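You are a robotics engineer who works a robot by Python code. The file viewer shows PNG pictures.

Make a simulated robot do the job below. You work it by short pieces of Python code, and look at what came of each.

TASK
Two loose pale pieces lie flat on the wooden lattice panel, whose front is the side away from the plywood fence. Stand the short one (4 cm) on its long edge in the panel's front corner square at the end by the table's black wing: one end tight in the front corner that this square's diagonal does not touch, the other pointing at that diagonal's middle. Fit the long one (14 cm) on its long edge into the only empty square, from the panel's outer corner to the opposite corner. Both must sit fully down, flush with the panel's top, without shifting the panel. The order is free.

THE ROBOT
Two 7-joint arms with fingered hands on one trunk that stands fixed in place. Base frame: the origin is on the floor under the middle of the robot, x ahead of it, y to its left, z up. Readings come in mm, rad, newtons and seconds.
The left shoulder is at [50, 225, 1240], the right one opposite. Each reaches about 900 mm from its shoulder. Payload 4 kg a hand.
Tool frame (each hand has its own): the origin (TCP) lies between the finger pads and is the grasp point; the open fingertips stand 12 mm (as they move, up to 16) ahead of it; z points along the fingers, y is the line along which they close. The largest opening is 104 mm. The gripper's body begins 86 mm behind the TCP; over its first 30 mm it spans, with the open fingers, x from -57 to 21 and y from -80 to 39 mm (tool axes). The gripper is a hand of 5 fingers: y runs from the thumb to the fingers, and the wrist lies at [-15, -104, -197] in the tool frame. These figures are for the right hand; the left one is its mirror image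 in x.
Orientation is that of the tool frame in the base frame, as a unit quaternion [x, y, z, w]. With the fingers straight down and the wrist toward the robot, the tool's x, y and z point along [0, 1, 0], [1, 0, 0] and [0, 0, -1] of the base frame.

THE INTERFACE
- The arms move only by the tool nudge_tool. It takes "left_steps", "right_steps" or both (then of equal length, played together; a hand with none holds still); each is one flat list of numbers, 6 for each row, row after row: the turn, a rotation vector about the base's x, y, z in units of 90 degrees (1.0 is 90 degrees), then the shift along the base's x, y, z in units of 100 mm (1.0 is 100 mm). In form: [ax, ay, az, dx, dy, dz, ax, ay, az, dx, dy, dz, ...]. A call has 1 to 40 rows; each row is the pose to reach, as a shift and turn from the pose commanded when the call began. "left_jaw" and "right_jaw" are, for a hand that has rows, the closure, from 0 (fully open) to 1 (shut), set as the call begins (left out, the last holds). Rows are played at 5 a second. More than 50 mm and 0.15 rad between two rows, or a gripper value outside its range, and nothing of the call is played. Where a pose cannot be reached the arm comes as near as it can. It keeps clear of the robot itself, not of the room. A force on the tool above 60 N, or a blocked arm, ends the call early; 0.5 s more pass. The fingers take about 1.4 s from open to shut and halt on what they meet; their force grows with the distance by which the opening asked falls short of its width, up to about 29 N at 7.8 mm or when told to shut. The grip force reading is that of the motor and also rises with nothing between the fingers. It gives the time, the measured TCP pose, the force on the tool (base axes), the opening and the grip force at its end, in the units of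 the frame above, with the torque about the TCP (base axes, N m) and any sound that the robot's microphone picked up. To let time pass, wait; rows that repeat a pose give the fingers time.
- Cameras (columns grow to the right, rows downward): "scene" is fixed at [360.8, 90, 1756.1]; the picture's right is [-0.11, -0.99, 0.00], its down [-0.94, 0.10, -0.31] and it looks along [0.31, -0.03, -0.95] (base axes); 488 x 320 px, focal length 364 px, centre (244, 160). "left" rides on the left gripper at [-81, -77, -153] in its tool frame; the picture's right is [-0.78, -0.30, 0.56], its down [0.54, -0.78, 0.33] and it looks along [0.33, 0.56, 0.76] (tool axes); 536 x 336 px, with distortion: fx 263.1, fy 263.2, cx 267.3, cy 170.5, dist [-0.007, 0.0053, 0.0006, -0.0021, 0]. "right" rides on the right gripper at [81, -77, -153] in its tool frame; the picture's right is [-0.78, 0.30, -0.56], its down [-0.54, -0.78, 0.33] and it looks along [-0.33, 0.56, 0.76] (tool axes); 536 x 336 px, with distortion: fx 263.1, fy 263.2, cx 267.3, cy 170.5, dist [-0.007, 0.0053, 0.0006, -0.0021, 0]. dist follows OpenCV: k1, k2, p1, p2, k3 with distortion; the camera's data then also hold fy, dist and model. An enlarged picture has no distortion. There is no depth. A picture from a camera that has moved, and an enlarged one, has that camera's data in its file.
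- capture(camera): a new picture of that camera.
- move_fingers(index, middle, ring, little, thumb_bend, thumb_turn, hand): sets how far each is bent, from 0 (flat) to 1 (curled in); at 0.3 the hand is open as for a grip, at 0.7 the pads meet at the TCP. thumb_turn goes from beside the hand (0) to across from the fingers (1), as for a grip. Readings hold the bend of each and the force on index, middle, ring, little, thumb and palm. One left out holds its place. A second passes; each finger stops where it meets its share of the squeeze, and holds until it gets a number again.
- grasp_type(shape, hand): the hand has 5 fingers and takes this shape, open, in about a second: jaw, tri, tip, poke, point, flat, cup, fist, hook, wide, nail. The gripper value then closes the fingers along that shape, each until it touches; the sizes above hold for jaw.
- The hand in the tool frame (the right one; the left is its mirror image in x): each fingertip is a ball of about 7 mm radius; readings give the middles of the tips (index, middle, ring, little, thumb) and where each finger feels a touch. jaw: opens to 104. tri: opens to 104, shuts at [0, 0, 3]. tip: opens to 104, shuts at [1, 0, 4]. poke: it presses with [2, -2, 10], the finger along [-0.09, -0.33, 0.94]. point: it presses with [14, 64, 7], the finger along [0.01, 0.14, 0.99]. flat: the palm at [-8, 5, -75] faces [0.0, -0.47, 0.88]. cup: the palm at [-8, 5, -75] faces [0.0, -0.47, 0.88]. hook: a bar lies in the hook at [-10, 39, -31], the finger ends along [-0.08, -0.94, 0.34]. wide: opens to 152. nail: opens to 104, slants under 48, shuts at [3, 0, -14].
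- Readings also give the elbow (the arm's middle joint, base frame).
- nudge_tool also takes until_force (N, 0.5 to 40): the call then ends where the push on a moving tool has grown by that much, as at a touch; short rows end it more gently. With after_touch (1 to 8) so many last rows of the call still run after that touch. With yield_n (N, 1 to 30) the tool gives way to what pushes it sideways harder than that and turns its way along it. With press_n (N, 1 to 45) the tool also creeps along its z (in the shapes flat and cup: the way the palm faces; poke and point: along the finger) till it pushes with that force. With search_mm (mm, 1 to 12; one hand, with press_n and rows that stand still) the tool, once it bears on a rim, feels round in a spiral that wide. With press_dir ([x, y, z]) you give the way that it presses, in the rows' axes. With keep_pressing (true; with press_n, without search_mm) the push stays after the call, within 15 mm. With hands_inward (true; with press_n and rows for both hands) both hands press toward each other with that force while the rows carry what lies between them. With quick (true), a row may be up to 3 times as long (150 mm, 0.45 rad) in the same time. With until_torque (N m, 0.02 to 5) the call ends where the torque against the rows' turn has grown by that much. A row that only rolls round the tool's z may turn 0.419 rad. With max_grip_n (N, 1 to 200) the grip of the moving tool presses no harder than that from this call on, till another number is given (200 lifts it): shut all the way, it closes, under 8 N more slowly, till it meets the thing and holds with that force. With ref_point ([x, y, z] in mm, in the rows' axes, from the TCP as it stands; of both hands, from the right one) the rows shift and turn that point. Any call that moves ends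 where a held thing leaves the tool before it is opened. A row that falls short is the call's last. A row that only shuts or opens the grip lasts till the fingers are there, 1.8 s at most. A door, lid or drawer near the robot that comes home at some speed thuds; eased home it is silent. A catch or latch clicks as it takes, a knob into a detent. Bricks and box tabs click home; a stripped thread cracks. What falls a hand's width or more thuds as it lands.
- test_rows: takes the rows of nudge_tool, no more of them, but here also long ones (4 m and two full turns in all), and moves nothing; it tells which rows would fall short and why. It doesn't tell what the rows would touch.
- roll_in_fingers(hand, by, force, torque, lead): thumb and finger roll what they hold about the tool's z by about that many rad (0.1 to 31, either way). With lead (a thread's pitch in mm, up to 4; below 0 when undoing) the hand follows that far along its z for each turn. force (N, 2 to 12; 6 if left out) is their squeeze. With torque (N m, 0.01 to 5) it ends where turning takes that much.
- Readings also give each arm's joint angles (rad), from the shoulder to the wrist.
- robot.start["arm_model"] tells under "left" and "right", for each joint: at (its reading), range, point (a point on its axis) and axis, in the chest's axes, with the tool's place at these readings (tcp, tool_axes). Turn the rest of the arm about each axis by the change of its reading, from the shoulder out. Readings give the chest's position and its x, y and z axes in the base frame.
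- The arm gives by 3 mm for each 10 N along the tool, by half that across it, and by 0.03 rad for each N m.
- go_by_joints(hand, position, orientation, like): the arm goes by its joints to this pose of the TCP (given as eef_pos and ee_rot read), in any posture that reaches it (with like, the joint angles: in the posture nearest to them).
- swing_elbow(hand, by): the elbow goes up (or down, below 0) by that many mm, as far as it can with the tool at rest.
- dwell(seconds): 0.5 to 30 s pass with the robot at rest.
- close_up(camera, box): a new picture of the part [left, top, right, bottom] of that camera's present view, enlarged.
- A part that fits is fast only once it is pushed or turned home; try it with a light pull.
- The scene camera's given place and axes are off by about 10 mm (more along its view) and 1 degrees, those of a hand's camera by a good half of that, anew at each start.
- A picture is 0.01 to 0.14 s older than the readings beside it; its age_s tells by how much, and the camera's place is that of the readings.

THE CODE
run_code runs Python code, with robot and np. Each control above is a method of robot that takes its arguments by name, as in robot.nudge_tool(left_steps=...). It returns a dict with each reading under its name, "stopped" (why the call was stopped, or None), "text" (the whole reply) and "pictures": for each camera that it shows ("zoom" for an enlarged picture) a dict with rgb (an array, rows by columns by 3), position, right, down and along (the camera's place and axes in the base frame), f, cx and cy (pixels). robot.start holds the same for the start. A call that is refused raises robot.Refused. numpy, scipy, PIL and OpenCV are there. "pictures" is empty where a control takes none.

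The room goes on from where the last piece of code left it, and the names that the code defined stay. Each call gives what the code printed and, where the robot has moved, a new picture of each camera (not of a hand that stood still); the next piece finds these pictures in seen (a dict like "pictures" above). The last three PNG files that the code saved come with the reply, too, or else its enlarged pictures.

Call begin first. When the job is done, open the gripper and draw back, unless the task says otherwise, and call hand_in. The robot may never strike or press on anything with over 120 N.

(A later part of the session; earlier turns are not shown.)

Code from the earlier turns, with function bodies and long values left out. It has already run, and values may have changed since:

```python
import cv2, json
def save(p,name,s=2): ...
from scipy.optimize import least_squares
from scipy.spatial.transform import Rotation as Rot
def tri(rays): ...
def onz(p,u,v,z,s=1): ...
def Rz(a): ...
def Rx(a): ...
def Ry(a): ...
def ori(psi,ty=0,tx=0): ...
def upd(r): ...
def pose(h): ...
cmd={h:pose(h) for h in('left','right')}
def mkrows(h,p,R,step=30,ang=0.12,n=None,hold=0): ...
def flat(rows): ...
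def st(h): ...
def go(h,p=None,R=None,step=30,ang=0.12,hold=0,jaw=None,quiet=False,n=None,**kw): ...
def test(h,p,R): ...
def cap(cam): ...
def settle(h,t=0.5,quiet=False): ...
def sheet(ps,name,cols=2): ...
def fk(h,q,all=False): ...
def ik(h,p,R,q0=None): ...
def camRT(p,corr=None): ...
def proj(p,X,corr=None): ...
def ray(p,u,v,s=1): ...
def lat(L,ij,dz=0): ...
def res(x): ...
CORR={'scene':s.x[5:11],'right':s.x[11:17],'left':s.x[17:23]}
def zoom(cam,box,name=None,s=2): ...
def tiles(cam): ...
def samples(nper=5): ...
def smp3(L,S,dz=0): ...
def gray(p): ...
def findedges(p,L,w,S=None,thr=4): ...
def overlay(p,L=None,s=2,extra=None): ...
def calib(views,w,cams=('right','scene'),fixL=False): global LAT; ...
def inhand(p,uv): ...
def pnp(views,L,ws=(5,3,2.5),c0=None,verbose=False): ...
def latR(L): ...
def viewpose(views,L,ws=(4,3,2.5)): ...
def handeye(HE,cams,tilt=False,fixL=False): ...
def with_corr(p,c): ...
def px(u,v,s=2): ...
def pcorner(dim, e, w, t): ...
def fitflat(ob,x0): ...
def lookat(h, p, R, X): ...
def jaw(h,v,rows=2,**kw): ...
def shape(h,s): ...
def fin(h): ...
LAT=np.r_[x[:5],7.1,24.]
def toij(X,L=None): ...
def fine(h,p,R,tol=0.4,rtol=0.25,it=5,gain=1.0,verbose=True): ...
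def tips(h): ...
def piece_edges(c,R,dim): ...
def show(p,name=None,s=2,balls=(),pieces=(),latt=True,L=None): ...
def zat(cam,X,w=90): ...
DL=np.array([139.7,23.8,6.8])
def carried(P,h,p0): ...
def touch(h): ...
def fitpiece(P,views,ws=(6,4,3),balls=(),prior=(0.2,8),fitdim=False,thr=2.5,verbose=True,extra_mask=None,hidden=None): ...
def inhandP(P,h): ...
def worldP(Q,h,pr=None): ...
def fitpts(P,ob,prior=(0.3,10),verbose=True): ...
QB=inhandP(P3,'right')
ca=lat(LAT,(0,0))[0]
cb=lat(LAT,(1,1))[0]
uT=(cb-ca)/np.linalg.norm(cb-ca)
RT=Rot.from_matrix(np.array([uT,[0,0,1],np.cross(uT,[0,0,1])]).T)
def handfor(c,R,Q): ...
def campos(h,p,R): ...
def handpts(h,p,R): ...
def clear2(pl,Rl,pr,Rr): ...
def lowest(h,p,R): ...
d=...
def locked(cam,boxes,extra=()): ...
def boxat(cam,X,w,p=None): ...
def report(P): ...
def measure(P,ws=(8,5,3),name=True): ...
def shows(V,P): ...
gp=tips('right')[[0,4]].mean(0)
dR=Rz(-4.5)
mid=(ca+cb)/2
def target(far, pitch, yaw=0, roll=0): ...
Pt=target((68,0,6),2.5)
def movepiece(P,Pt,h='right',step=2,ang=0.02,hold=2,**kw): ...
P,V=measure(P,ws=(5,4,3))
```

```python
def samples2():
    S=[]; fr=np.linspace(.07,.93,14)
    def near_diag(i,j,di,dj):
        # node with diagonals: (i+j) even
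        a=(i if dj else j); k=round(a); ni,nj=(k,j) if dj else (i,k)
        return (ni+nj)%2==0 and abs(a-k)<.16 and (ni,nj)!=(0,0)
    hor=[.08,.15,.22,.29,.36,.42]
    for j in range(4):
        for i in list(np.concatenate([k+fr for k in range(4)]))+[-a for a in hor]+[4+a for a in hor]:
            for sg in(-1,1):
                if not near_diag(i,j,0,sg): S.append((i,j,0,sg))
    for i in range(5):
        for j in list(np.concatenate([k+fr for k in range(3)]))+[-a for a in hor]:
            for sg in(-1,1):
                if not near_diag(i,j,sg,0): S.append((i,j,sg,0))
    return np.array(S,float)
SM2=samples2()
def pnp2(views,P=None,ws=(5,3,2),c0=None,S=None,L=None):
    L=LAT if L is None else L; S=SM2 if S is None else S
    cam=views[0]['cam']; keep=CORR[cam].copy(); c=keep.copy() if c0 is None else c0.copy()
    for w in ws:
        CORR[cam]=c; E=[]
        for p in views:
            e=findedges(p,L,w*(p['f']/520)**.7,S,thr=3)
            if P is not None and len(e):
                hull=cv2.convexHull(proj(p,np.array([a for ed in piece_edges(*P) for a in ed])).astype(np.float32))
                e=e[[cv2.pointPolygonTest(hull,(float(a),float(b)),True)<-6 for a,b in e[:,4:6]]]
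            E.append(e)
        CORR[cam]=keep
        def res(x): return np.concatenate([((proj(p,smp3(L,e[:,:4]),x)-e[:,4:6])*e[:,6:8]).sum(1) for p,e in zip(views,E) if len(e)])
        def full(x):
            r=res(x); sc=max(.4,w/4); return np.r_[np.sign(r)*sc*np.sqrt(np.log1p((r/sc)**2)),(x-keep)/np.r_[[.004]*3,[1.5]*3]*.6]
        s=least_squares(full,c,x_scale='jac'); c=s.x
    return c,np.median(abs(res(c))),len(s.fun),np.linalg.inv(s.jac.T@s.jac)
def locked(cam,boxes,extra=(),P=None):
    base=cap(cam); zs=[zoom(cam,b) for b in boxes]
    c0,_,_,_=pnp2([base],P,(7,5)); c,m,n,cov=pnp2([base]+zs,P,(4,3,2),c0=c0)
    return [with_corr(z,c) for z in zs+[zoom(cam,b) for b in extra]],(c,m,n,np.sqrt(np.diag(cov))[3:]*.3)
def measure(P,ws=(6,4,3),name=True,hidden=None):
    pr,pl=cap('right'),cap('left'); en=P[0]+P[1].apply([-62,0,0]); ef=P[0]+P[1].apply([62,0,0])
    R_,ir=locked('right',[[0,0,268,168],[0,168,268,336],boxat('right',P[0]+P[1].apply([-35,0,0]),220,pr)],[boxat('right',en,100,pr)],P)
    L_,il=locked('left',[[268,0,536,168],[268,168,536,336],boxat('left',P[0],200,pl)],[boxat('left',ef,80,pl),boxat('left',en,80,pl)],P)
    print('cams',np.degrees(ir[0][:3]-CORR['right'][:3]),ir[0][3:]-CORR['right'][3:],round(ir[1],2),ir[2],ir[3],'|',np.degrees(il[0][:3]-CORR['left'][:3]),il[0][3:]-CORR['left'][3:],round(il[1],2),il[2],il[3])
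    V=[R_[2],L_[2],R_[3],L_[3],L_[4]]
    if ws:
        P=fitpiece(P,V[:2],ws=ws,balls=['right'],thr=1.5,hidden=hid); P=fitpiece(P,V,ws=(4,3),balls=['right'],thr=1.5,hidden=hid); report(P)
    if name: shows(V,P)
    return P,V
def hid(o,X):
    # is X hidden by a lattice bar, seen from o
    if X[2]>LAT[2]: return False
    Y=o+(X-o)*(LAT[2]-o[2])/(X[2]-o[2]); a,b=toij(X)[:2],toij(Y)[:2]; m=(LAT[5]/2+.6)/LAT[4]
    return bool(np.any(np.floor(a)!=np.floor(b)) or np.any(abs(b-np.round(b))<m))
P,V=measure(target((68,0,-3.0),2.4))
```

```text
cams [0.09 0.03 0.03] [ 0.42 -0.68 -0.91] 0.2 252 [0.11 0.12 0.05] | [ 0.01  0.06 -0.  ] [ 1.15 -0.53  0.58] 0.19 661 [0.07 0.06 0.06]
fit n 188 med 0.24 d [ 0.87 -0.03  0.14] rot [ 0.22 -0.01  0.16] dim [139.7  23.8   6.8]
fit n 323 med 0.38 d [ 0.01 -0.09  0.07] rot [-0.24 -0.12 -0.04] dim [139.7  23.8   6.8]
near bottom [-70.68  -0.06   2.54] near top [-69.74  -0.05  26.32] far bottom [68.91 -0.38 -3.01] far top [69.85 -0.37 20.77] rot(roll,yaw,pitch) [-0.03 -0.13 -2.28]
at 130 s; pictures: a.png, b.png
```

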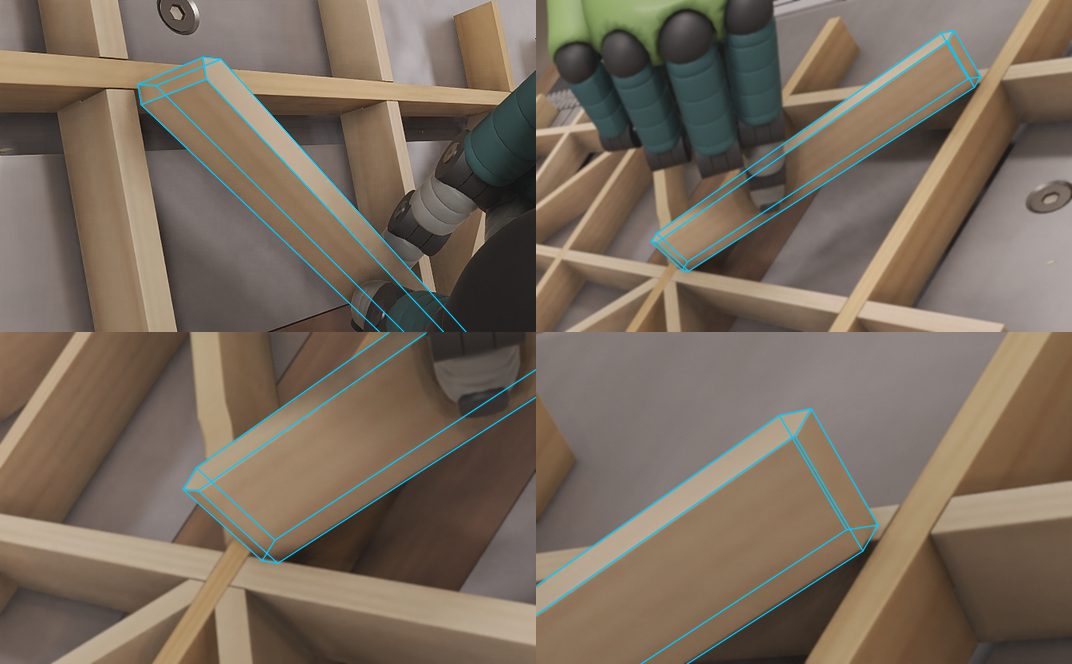

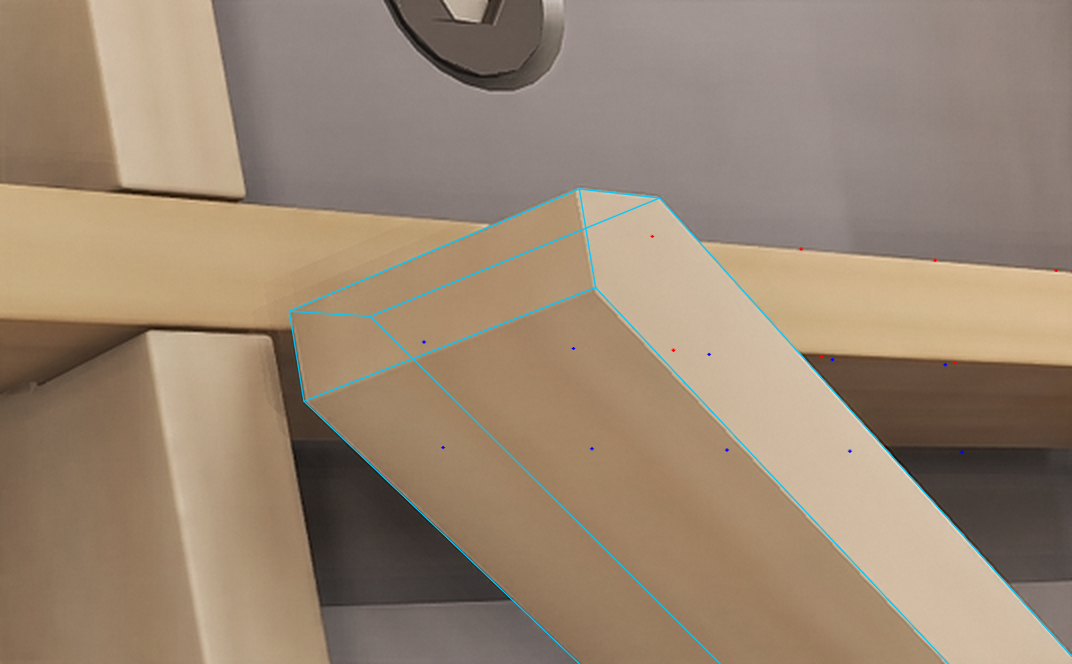

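```python
P=movepiece(P,target((70.15,0,-3.0),1.7),step=0.5); settle('right'); P,V=measure(P,ws=(5,4,3)); fin('right')
```

```text
right t 131.1 pos [613.7 216.8 902. ] err [ 0.73  0.11 -0.72] rerr [-0.21 -0.07  0.09] F [0.1, 0.0, 0.2] open 1.1 ff [9.7, 0.1, 0.1, 0.0, 9.7, 0.0] stop None
right t 131.6 pos [613.8 216.7 902. ] err [ 0.83  0.01 -0.72] rerr [-0.21 -0.07  0.09] F [0.6, 0.5, -0.1] open 1.1 ff [9.8, 0.0, 0.1, 0.1, 9.7, 0.1] stop None
cams [ 0.17  0.07 -0.02] [-1.01 -1.13 -0.27] 0.21 259 [0.11 0.12 0.05] | [ 0.02  0.06 -0.01] [ 1.17 -0.5   0.55] 0.18 669 [0.07 0.06 0.06]
fit n 185 med 0.27 d [-0.77 -0.35  0.35] rot [ 0.08  0.44 -0.05] dim [139.7  23.8   6.8]
fit n 322 med 0.38 d [-0.   -0.04  0.05] rot [-0.12 -0.08 -0.02] dim [139.7  23.8   6.8]
near bottom [-70.28  -0.84   0.86] near top [-69.54  -0.82  24.65] far bottom [69.35  0.02 -3.45] far top [70.09  0.04 20.34] rot(roll,yaw,pitch) [-0.04  0.36 -1.77]
tip open 1.1 bend [0.69, 1.0, 1.0, 1.0, 0.68, 1.0] tips [[3.0, 6.9, 5.3], [-9.5, -3.4, -58.2], [-25.0, -5.3, -65.7], [-36.8, -4.8, -71.5], [1.7, -9.0, 3.7]] f [9.8, 0.0, 0.1, 0.1, 9.7, 0.1] 9.5
at 132 s; pictures: scene, a.png, b.png
```

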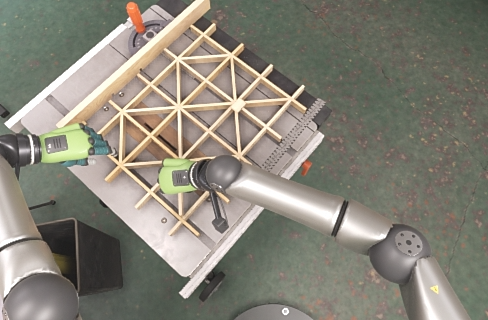

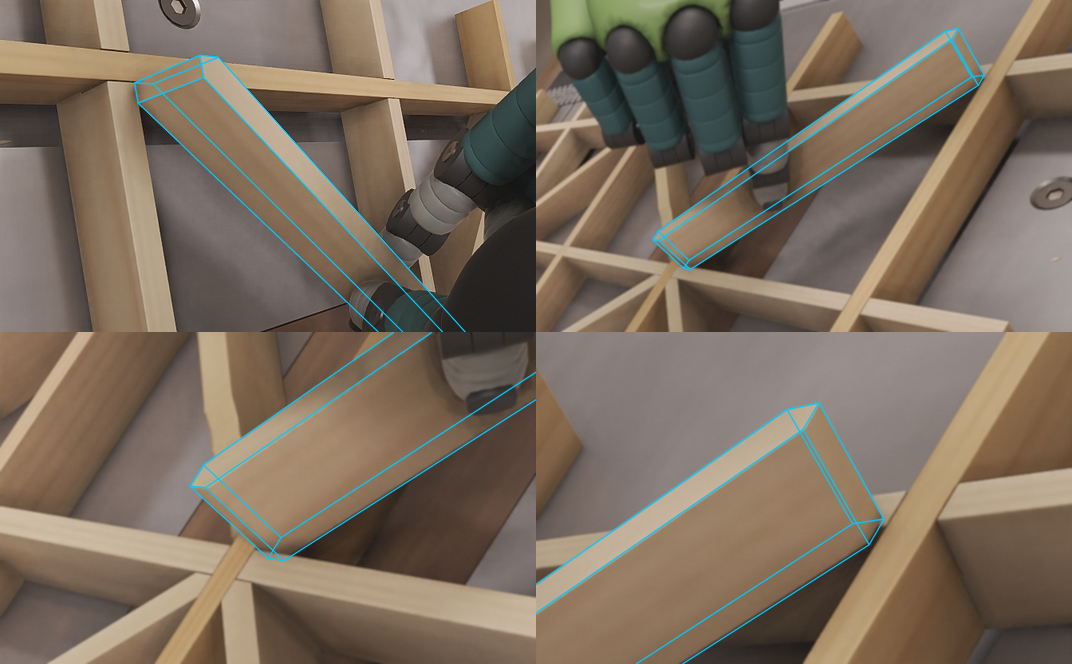

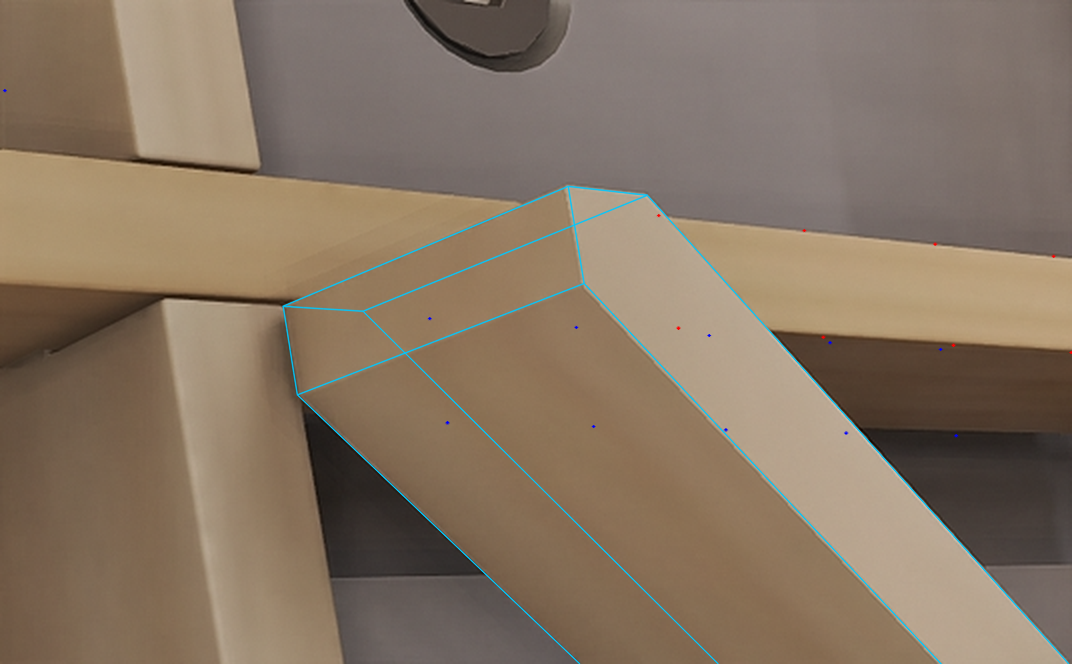

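```python
_=fitpiece(P,V,ws=(3,2.5),balls=['right'],thr=1.5,hidden=hid,fitdim=True); report(_)
bx=[130,105,210,155]
def nearview(): return zoom('right',bx)
n0=nearview()
P=movepiece(P,target((70.0,0,-3.3),1.7),step=0.4); settle('right'); P,V=measure(P,ws=(5,4,3)); fin('right')
n1=nearview(); sheet([n0,n1,d(n0,n1)],'c.png')
```

```text
fit n 321 med 0.16 d [-0.08  0.18 -0.02] rot [-0.37  0.09  0.03] dim [139.68  23.32   7.  ]
near bottom [-70.33  -1.01   1.25] near top [-69.62  -0.84  24.56] far bottom [69.28  0.07 -3.  ] far top [69.99  0.24 20.31] rot(roll,yaw,pitch) [-0.41  0.45 -1.74]
right t 132.5 pos [614.5 217.8 903.2] err [0.89 0.84 0.4 ] rerr [-0.16  0.01 -0.01] F [-0.2, 0.3, -0.2] open 1.1 ff [9.7, 0.0, 0.1, 0.0, 9.8, 0.1] stop None
right t 133.0 pos [614.6 217.7 903.3] err [0.99 0.74 0.5 ] rerr [-0.27  0.01 -0.02] F [0.1, -0.5, -0.7] open 1.1 ff [9.7, 0.1, 0.0, 0.0, 9.7, 0.1] stop None
cams [0.11 0.13 0.05] [-0.4  -1.63  0.23] 0.19 257 [0.11 0.12 0.05] | [ 0.02  0.06 -0.  ] [ 1.19 -0.55  0.59] 0.18 661 [0.07 0.06 0.06]
fit n 188 med 0.27 d [ 0.13  0.17 -0.69] rot [ 0.08 -0.52 -0.34] dim [139.7  23.8   6.8]
fit n 323 med 0.37 d [ 0.02 -0.05  0.09] rot [-0.19 -0.11 -0.07] dim [139.7  23.8   6.8]
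near bottom [-69.55   1.35   1.45] near top [-68.67   1.4   25.23] far bottom [70.05 -0.2  -3.68] far top [70.92 -0.15 20.11] rot(roll,yaw,pitch) [-0.12 -0.63 -2.1 ]
tip open 1.1 bend [0.69, 1.0, 1.0, 1.0, 0.68, 1.0] tips [[3.0, 6.9, 5.3], [-9.5, -3.4, -58.2], [-25.0, -5.3, -65.7], [-36.8, -4.8, -71.5], [1.7, -9.0, 3.7]] f [9.7, 0.1, 0.0, 0.0, 9.7, 0.1] 10.1
Traceback (most recent call last):
  File "code41", line 7, in <module>
    n1=nearview(); sheet([n0,n1,d(n0,n1)],'c.png')
                                ~^^^^^^^
TypeError: 'numpy.float64' object is not callable
at 133 s; pictures: scene, a.png, b.png
```

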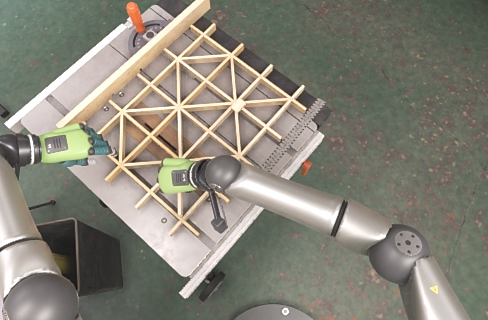

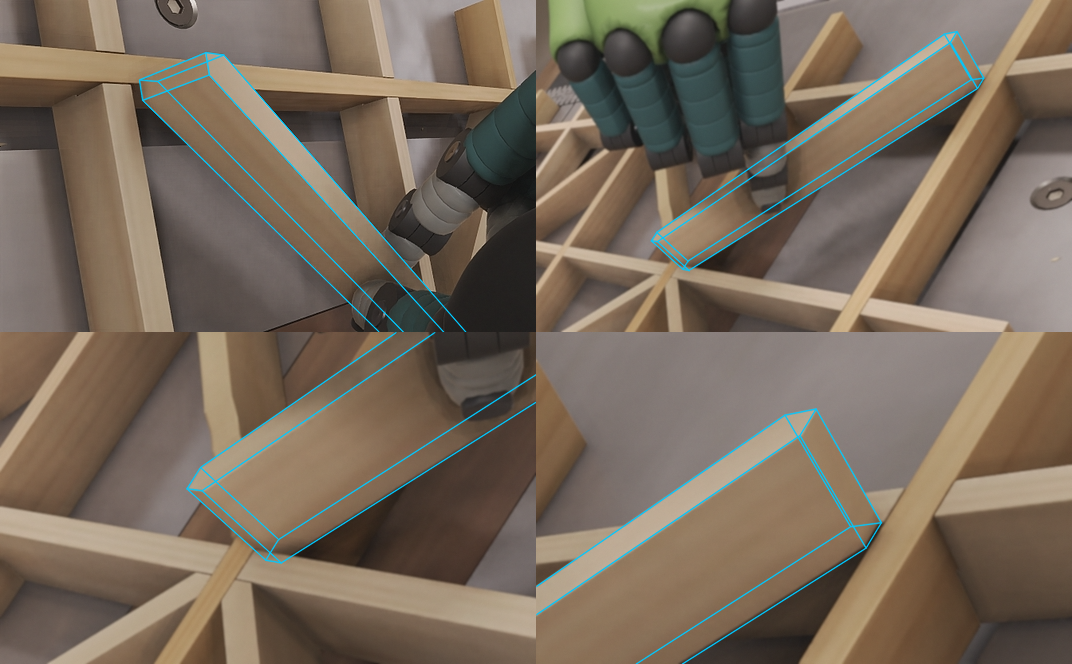

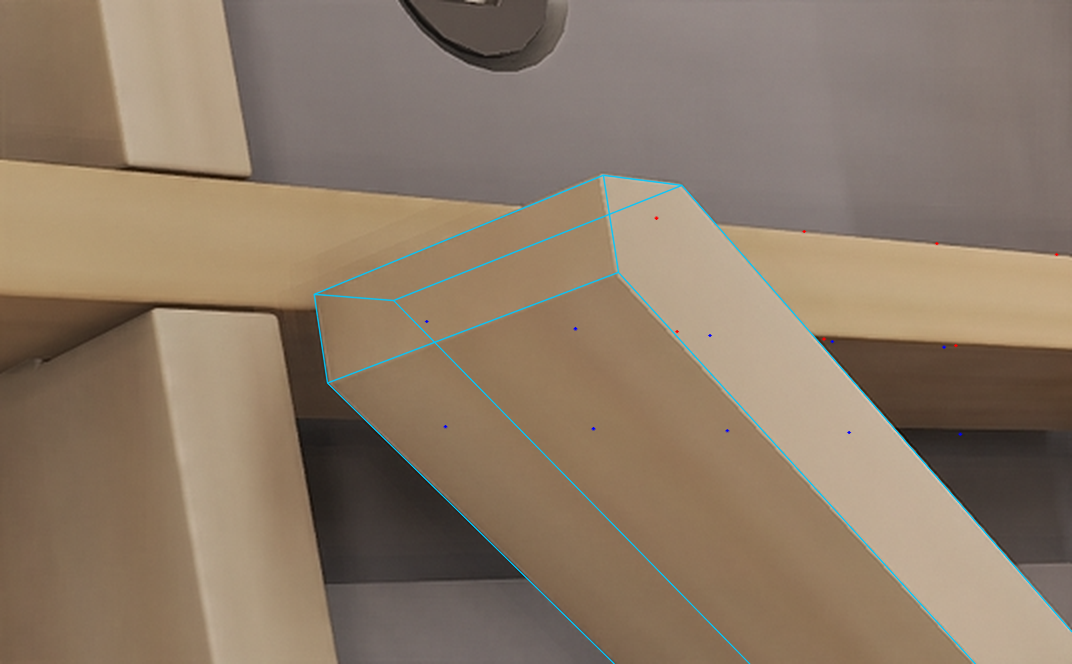

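```python
DL=np.array([139.7,23.4,7.0]); P=(P[0],P[1],DL)
vT=np.cross([0,0,1],uT)
def shift(du,dv,dz,h='right',n=3,hold=2,**kw):
    return go(h,cmd[h][0]+uT*du+vT*dv+[0,0,dz],n=n,hold=hold,**kw)
shift(0,-0.5,-0.6); settle('right',quiet=True)
P,V=measure((P[0]+vT*-0.6+[0,0,-.6],P[1]*Ry(0.5),DL),ws=(6,4,3)); fin('right')
```

```text
right t 134.1 pos [614.6 217.6 903.2] err [1.01 1.14 1.  ] rerr [-0.27  0.01 -0.02] F [-0.5, 0.2, -0.4] open 1.1 ff [9.8, 0.0, 0.0, 0.0, 9.9, 0.0] stop None
cams [0.1  0.13 0.05] [-0.41 -1.65  0.13] 0.19 256 [0.11 0.12 0.05] | [ 0.01  0.06 -0.  ] [ 1.22 -0.57  0.61] 0.18 663 [0.07 0.06 0.06]
fit n 189 med 0.13 d [-0.05  0.65 -0.6 ] rot [-0.25 -0.34  0.09] dim [139.7  23.4   7. ]
fit n 324 med 0.17 d [-0.    0.03  0.04] rot [-0.07 -0.03  0.02] dim [139.7  23.4   7. ]
near bottom [-69.55   1.08   1.6 ] near top [-68.73   1.25  24.98] far bottom [70.06 -0.14 -3.27] far top [70.88  0.04 20.12] rot(roll,yaw,pitch) [-0.44 -0.49 -2.  ]
tip open 1.1 bend [0.69, 1.0, 1.0, 1.0, 0.68, 1.0] tips [[3.0, 6.9, 5.3], [-9.5, -3.4, -58.2], [-25.0, -5.3, -65.7], [-36.8, -4.8, -71.5], [1.7, -9.0, 3.7]] f [9.6, 0.1, 0.1, 0.0, 9.9, 0.0] 9.8
at 135 s; pictures: scene, a.png, b.png
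```

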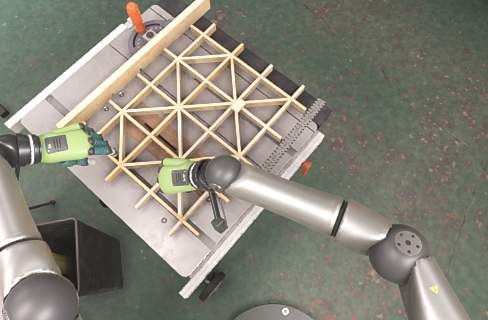

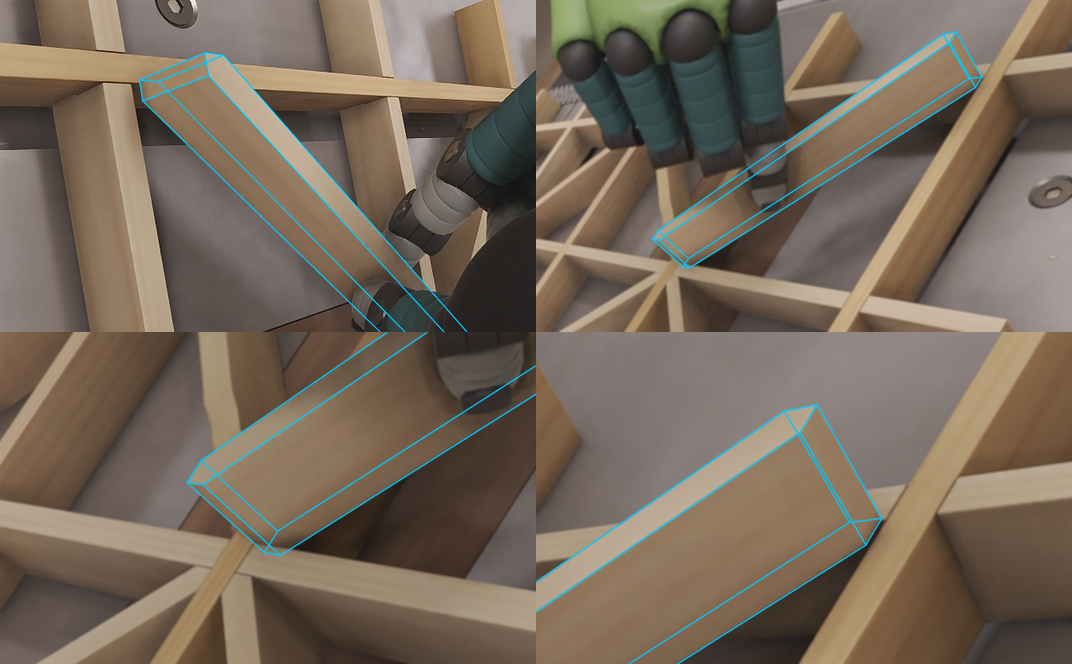

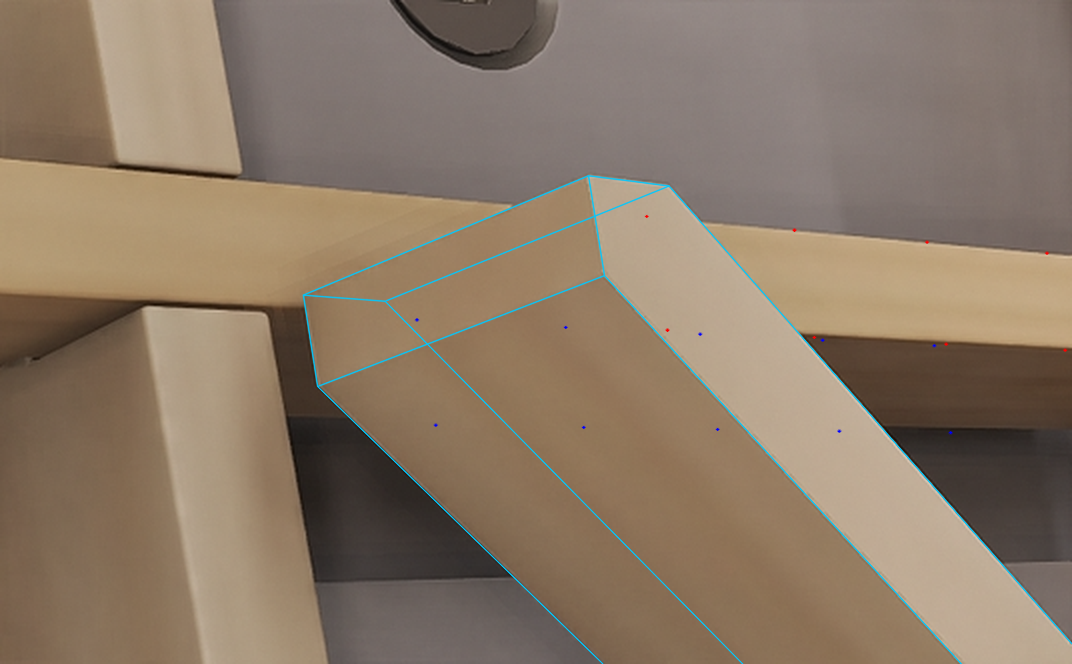

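```python
def stepm(du,dv,dz,pitch=0,yaw=0,name=True):
    global P,V
    # pitch<0: near end down ; yaw>0: near end to -v
    dR=Rot.from_rotvec(np.radians(vT*pitch+np.array([0,0,yaw])))
    p0=pose('right')
    go('right',cmd['right'][0]+uT*du+vT*dv+[0,0,dz],dR*cmd['right'][1],n=3,hold=2); settle('right',quiet=True)
    P,V=measure(P,ws=(9,6,4,3),name=name)
stepm(0,-0.3,-0.5,pitch=-0.4)
```

```text
right t 135.8 pos [613.7 217.5 901.9] err [0.12 1.34 0.2 ] rerr [ 0.08 -0.04  0.02] F [-0.7, -0.6, 0.5] open 1.1 ff [9.6, 0.0, 0.0, 0.0, 9.9, 0.0] stop None
cams [ 0.08  0.04 -0.01] [-1.16 -0.29 -0.51] 0.23 256 [0.11 0.12 0.05] | [0.01 0.06 0.01] [ 1.23 -0.68  0.57] 0.18 670 [0.07 0.06 0.06]
fit n 184 med 0.12 d [ 0.02 -0.72  0.14] rot [0.51 0.12 0.47] dim [139.7  23.4   7. ]
fit n 315 med 0.18 d [-0.01  0.02  0.07] rot [-0.08 -0.05  0.  ] dim [139.7  23.4   7. ]
near bottom [-69.48   0.86   0.32] near top [-68.86   0.87  23.71] far bottom [70.16 -0.18 -3.41] far top [70.79 -0.18 19.98] rot(roll,yaw,pitch) [-0.01 -0.43 -1.53]
at 136 s; pictures: scene, a.png, b.png
```

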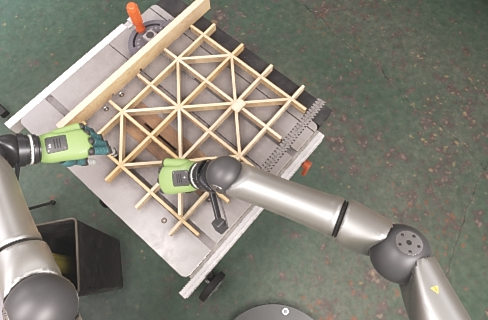

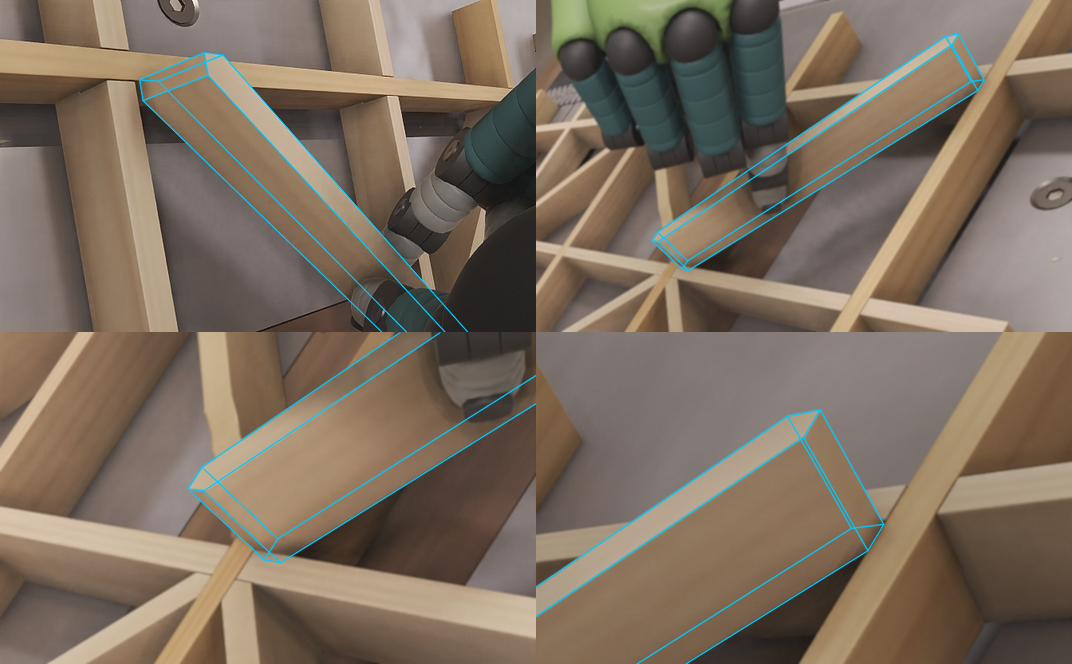

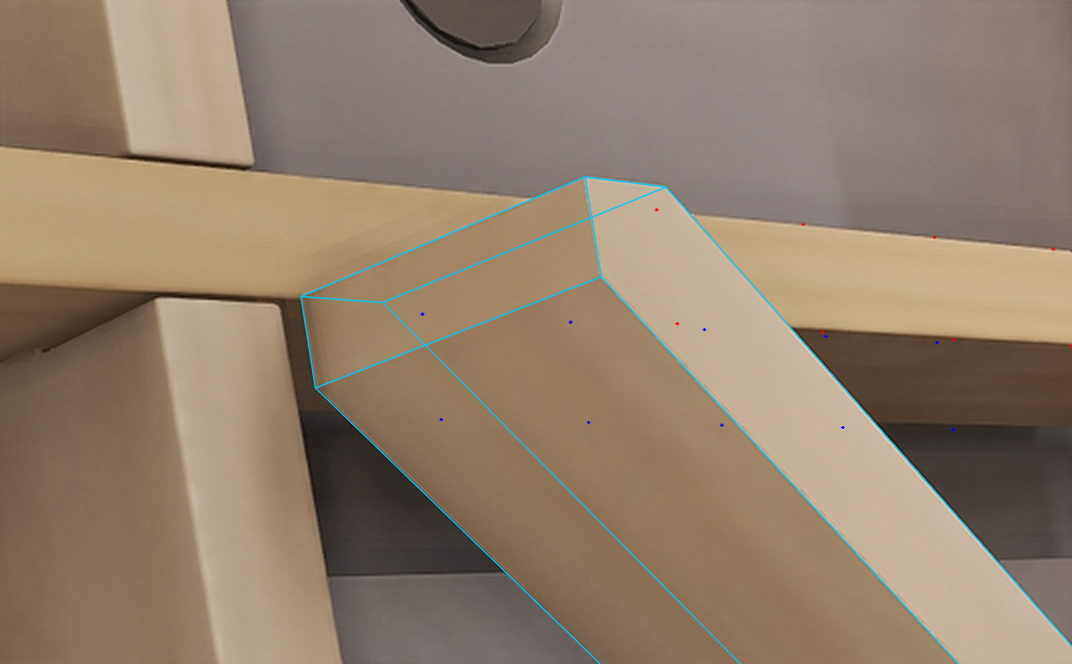

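```python
stepm(0,-0.3,-0.3,pitch=-0.15,yaw=0.15)
```

```text
right t 137.4 pos [614.1 215.9 901.2] err [ 0.53  0.04 -0.2 ] rerr [ 0.08  0.11 -0.13] F [0.0, 1.1, -0.4] open 1.1 ff [10.0, 0.0, 0.0, 0.0, 9.5, 0.0] stop None
cams [0.18 0.05 0.06] [-0.11 -0.69  0.47] 0.21 260 [0.11 0.12 0.05] | [-0.    0.01  0.04] [ 1.52 -0.66  0.62] 0.19 662 [0.07 0.06 0.06]
fit n 184 med 0.14 d [ 0.03 -0.01  0.71] rot [0.53 0.59 0.08] dim [139.7  23.4   7. ]
fit n 318 med 0.2 d [-0.02  0.    0.11] rot [-0.12 -0.04 -0.02] dim [139.7  23.4   7. ]
near bottom [-69.48  -0.54   0.24] near top [-68.88  -0.7   23.63] far bottom [70.18 -0.24 -3.35] far top [70.78 -0.41 20.05] rot(roll,yaw,pitch) [ 0.41  0.12 -1.47]
at 138 s; pictures: scene, a.png, b.png
```

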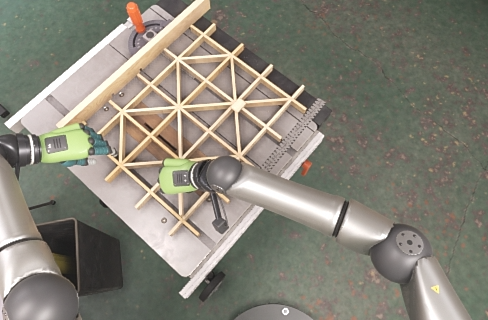

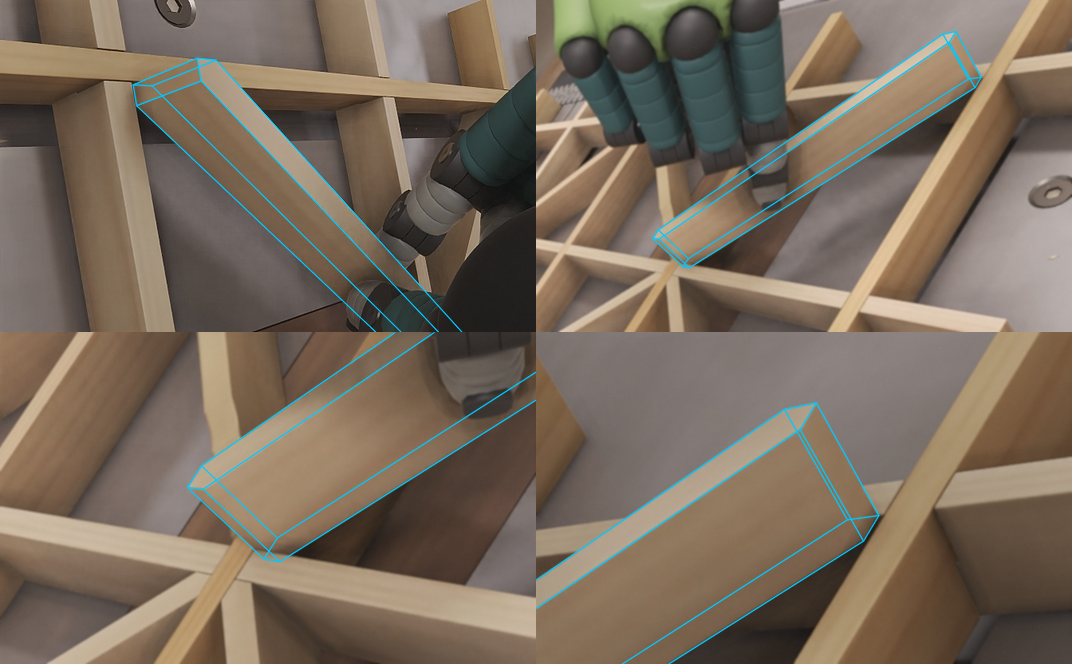

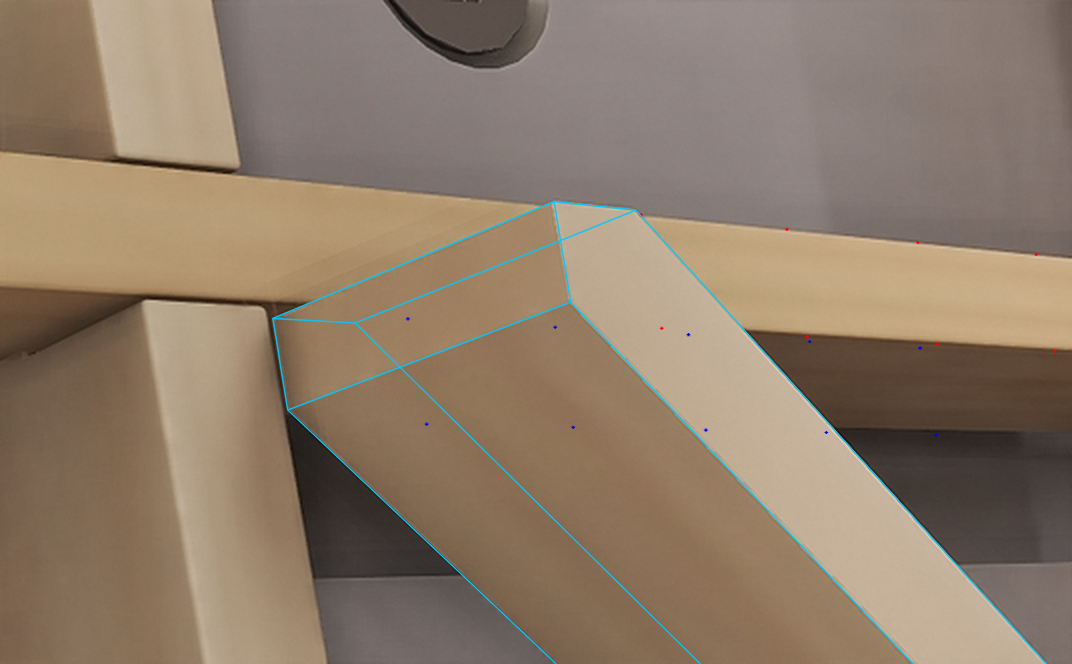

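```python
stepm(-0.1,0.4,-1.0,pitch=-0.4,yaw=0.0)
```

```text
right t 139.0 pos [613.5 216.3 899.8] err [ 0.01  0.04 -0.6 ] rerr [-0.05  0.03  0.06] F [-0.7, -1.3, -0.7] open 1.1 ff [9.6, 0.1, 0.0, 0.0, 9.9, 0.0] stop None
cams [0.05 0.01 0.11] [-1.08 -1.03 -0.25] 0.24 258 [0.11 0.12 0.06] | [-0.03  0.01  0.03] [ 1.59 -1.08  0.56] 0.2 659 [0.08 0.06 0.07]
fit n 181 med 0.15 d [ 0.03 -1.04 -0.89] rot [-0.49 -0.49  0.76] dim [139.7  23.4   7. ]
fit n 312 med 0.2 d [-0.   -0.01  0.11] rot [-0.09 -0.1  -0.02] dim [139.7  23.4   7. ]
near bottom [-69.34   0.86  -1.71] near top [-69.04   0.93  21.69] far bottom [70.35 -0.3  -3.49] far top [70.65 -0.23 19.91] rot(roll,yaw,pitch) [-0.18 -0.47 -0.73]
at 140 s; pictures: scene, a.png, b.png
```

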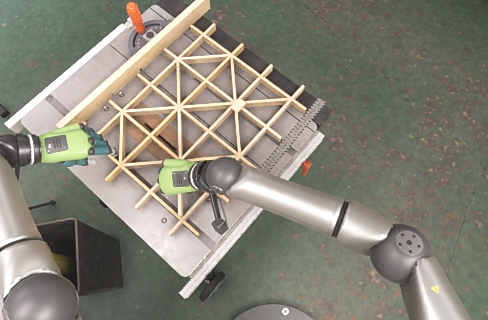

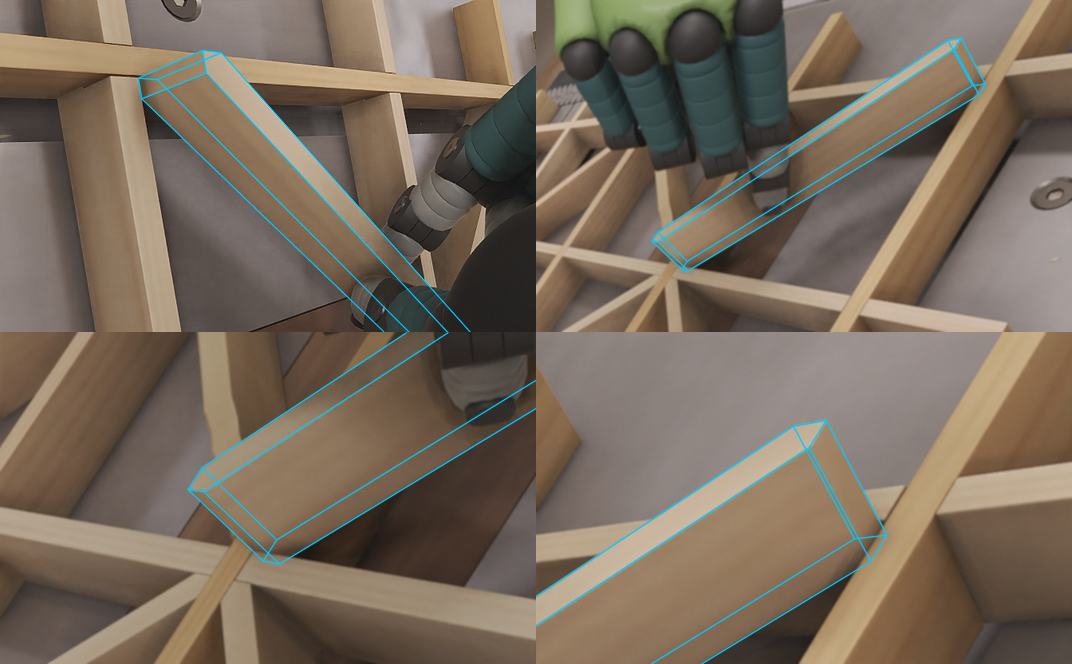

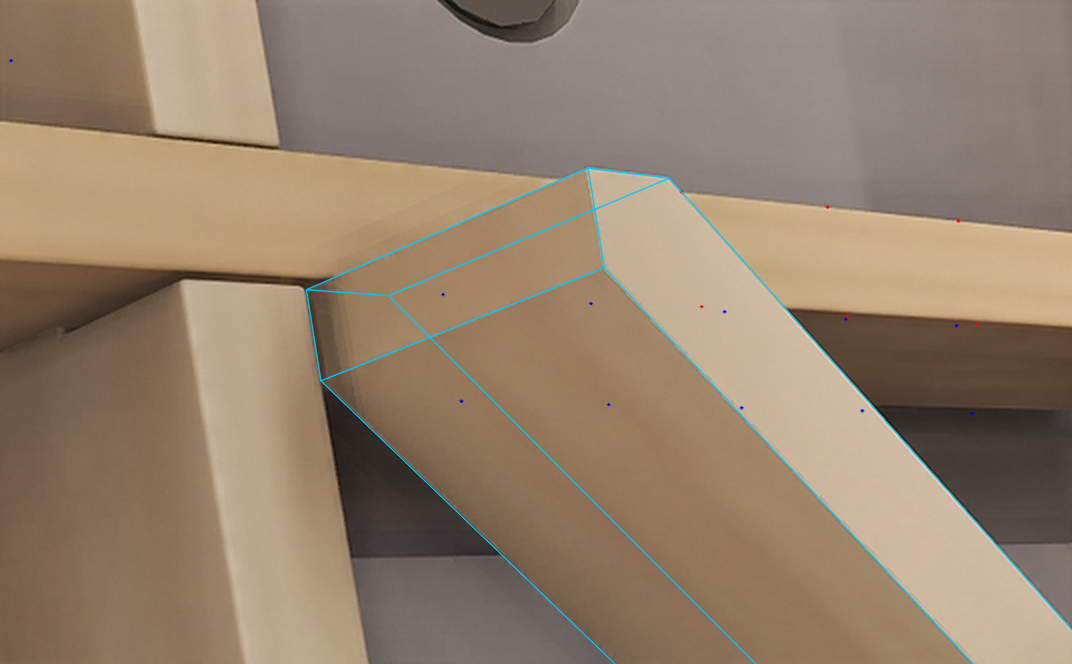

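```python
pl0=cap('left'); cbase=CORR['left']+np.r_[np.radians([.02,.06,-.003]),1.17,-.52,.57]
def panelshift(P=None):
    base=cap('left'); zs=[zoom('left',b) for b in([268,0,536,168],[268,168,536,336])]
    c0,_,_,_=pnp2([base],P,(7,5)); c,m,n,cov=pnp2([base]+zs,P,(4,3,2),c0=c0)
    M1,o1=camRT(base,c); M0,o0=camRT(base,cbase)
    out=[M0@M1.T@(X-o1)+o0-X for X in lat(LAT,[(0,0),(1,1),(0,3),(4,0)])]
    print('panel shift',*out); return out
panelshift(P)
go('right',cmd['right'][0]+uT*-0.7+vT*-0.1+[0,0,-4],Rot.from_rotvec(np.radians(vT*-0.5))*cmd['right'][1],n=5,hold=2); settle('right',quiet=True)
P,V=measure((P[0]+[-.3,0,-4.1],P[1]*Rz(.5),DL),ws=(7,4,3)); panelshift(P); fin('right')
```

```text
panel shift [ 0.21  0.11 -0.  ] [ 0.21  0.04 -0.07] [ 0.31  0.   -0.25] [ 0.07 -0.03  0.05]
right t 141.0 pos [612.9 216.6 895.5] err [ 0.12  0.42 -0.9 ] rerr [ 0.01  0.07 -0.18] F [0.2, 0.4, 0.6] open 1.1 ff [9.8, 0.1, 0.0, 0.1, 9.6, 0.1] stop None
cams [ 0.05 -0.   -0.05] [-1.19 -1.26 -0.26] 0.24 246 [0.12 0.12 0.07] | [-0.06  0.01  0.06] [ 1.64 -1.19  0.29] 0.18 646 [0.07 0.06 0.06]
fit n 164 med 0.15 d [-0.22 -0.54  0.53] rot [0.14 0.67 2.05] dim [139.7  23.4   7. ]
fit n 277 med 0.16 d [ 0.02 -0.02  0.07] rot [-0.08 -0.07 -0.01] dim [139.7  23.4   7. ]
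near bottom [-69.3   -0.49  -9.45] near top [-70.04  -0.44  13.94] far bottom [70.33 -0.15 -5.04] far top [69.59 -0.1  18.35] rot(roll,yaw,pitch) [-0.12  0.14  1.81]
panel shift [ 0.35 -0.02  0.02] [ 0.35 -0.08 -0.11] [ 0.45 -0.12 -0.39] [ 0.22 -0.14  0.05]
tip open 1.1 bend [0.69, 1.0, 1.0, 1.0, 0.68, 1.0] tips [[3.0, 6.9, 5.3], [-9.5, -3.4, -58.2], [-25.0, -5.3, -65.7], [-36.8, -4.8, -71.5], [1.7, -9.0, 3.7]] f [9.8, 0.0, 0.0, 0.0, 9.7, 0.0] 10.1
at 142 s; pictures: scene, right, a.png, b.png
```

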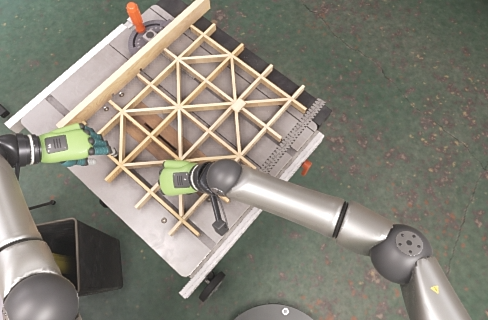

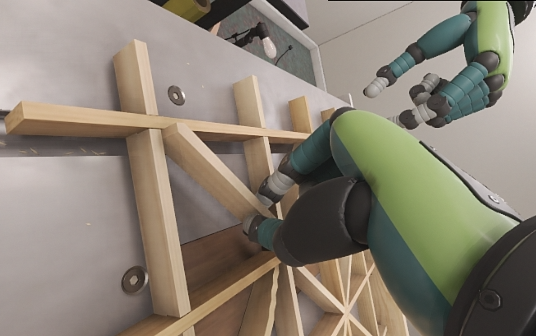

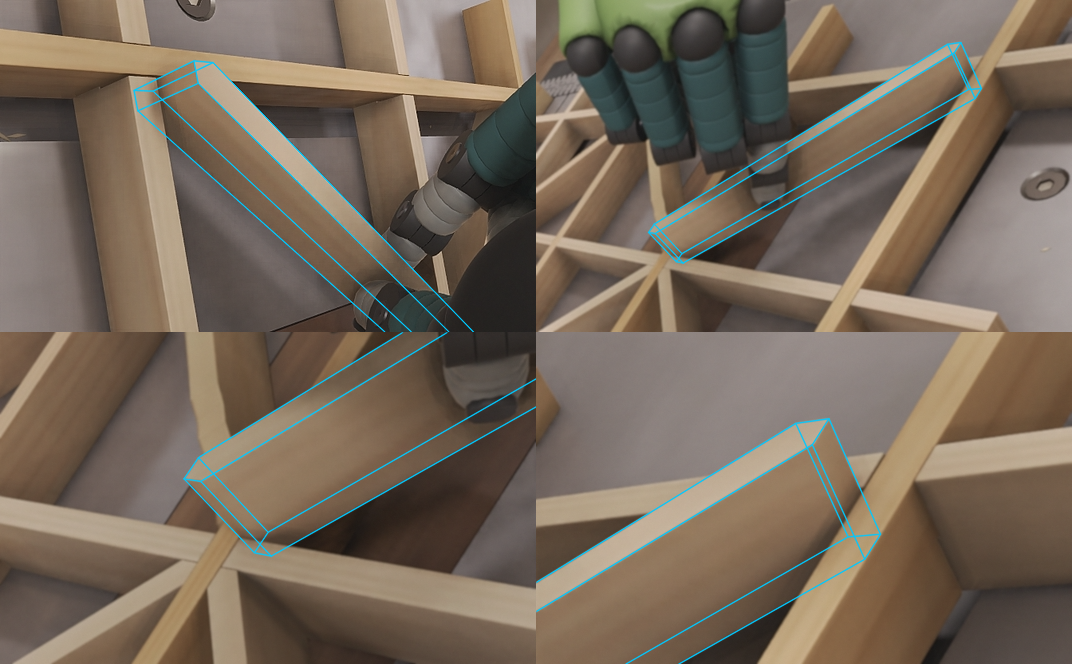

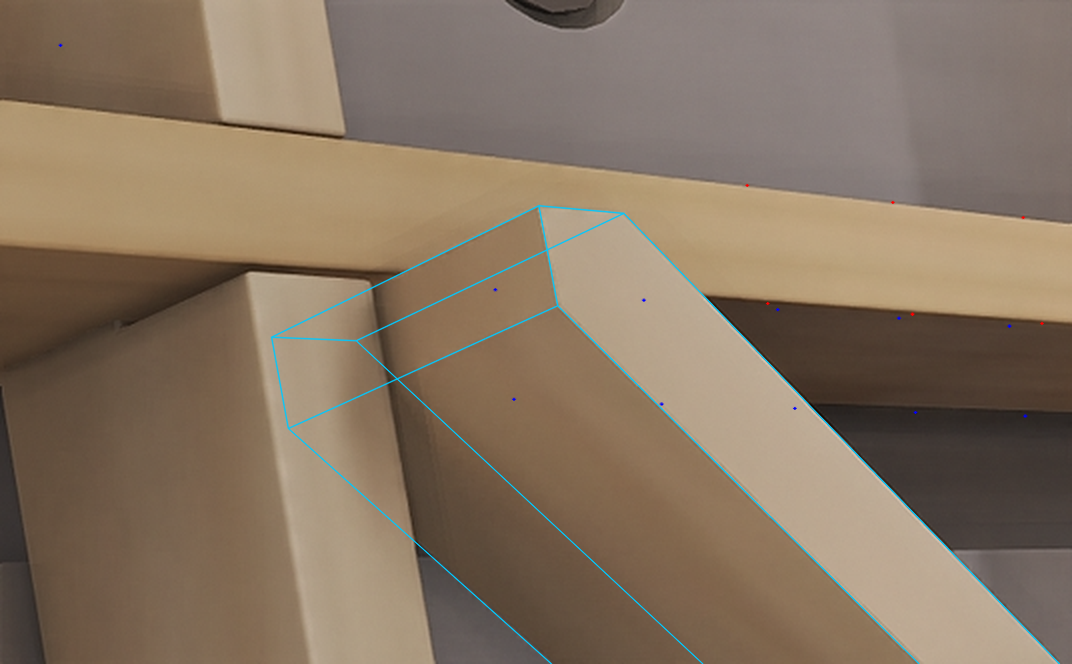

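```python
go('right',cmd['right'][0]+uT*-0.8,n=2,hold=1,quiet=True)
go('right',cmd['right'][0]+[0,0,-6],Rot.from_rotvec(np.radians(vT*0.8))*cmd['right'][1],n=6,hold=2); settle('right',quiet=True)
P,V=measure((P[0]+[-.3,0,-6],P[1]*Rz(-.8),DL),ws=(12,7,4,3)); panelshift(P); fin('right')
```

```text
right t 143.9 pos [611.9 216.  890.1] err [-0.08 -0.21 -0.3 ] rerr [-0.04 -0.26 -0.05] F [0.6, -0.2, 0.1] open 1.1 ff [9.7, 0.0, 0.1, 0.0, 9.7, 0.0] stop None
cams [ 0.23 -0.33  0.28] [ 1.62 -0.55 -0.29] 0.21 222 [0.14 0.13 0.08] | [ 0.09  0.04 -0.03] [1.19 0.02 1.23] 0.21 650 [0.07 0.06 0.06]
fit n 150 med 0.22 d [ 0.11  0.88 -0.14] rot [-0.44 -0.29 -1.8 ] dim [139.7  23.4   7. ]
fit n 249 med 0.24 d [-0.   -0.01  0.03] rot [-0.05 -0.04  0.01] dim [139.7  23.4   7. ]
near bottom [-70.07  -0.05 -11.44] near top [-69.75   0.2   11.96] far bottom [ 69.62  -0.57 -13.33] far top [69.94 -0.32 10.07] rot(roll,yaw,pitch) [-0.61 -0.21 -0.78]
panel shift [-0.43  0.16  0.14] [-0.43  0.21  0.19] [-0.51  0.25  0.58] [-0.31  0.27 -0.26]
tip open 1.1 bend [0.69, 1.0, 1.0, 1.0, 0.68, 1.0] tips [[3.0, 6.9, 5.3], [-9.5, -3.4, -58.2], [-25.0, -5.3, -65.7], [-36.8, -4.8, -71.5], [1.7, -9.0, 3.7]] f [9.8, 0.0, 0.0, 0.0, 9.6, 0.0] 9.9
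at 144 s; pictures: scene, right, a.png, b.png
```

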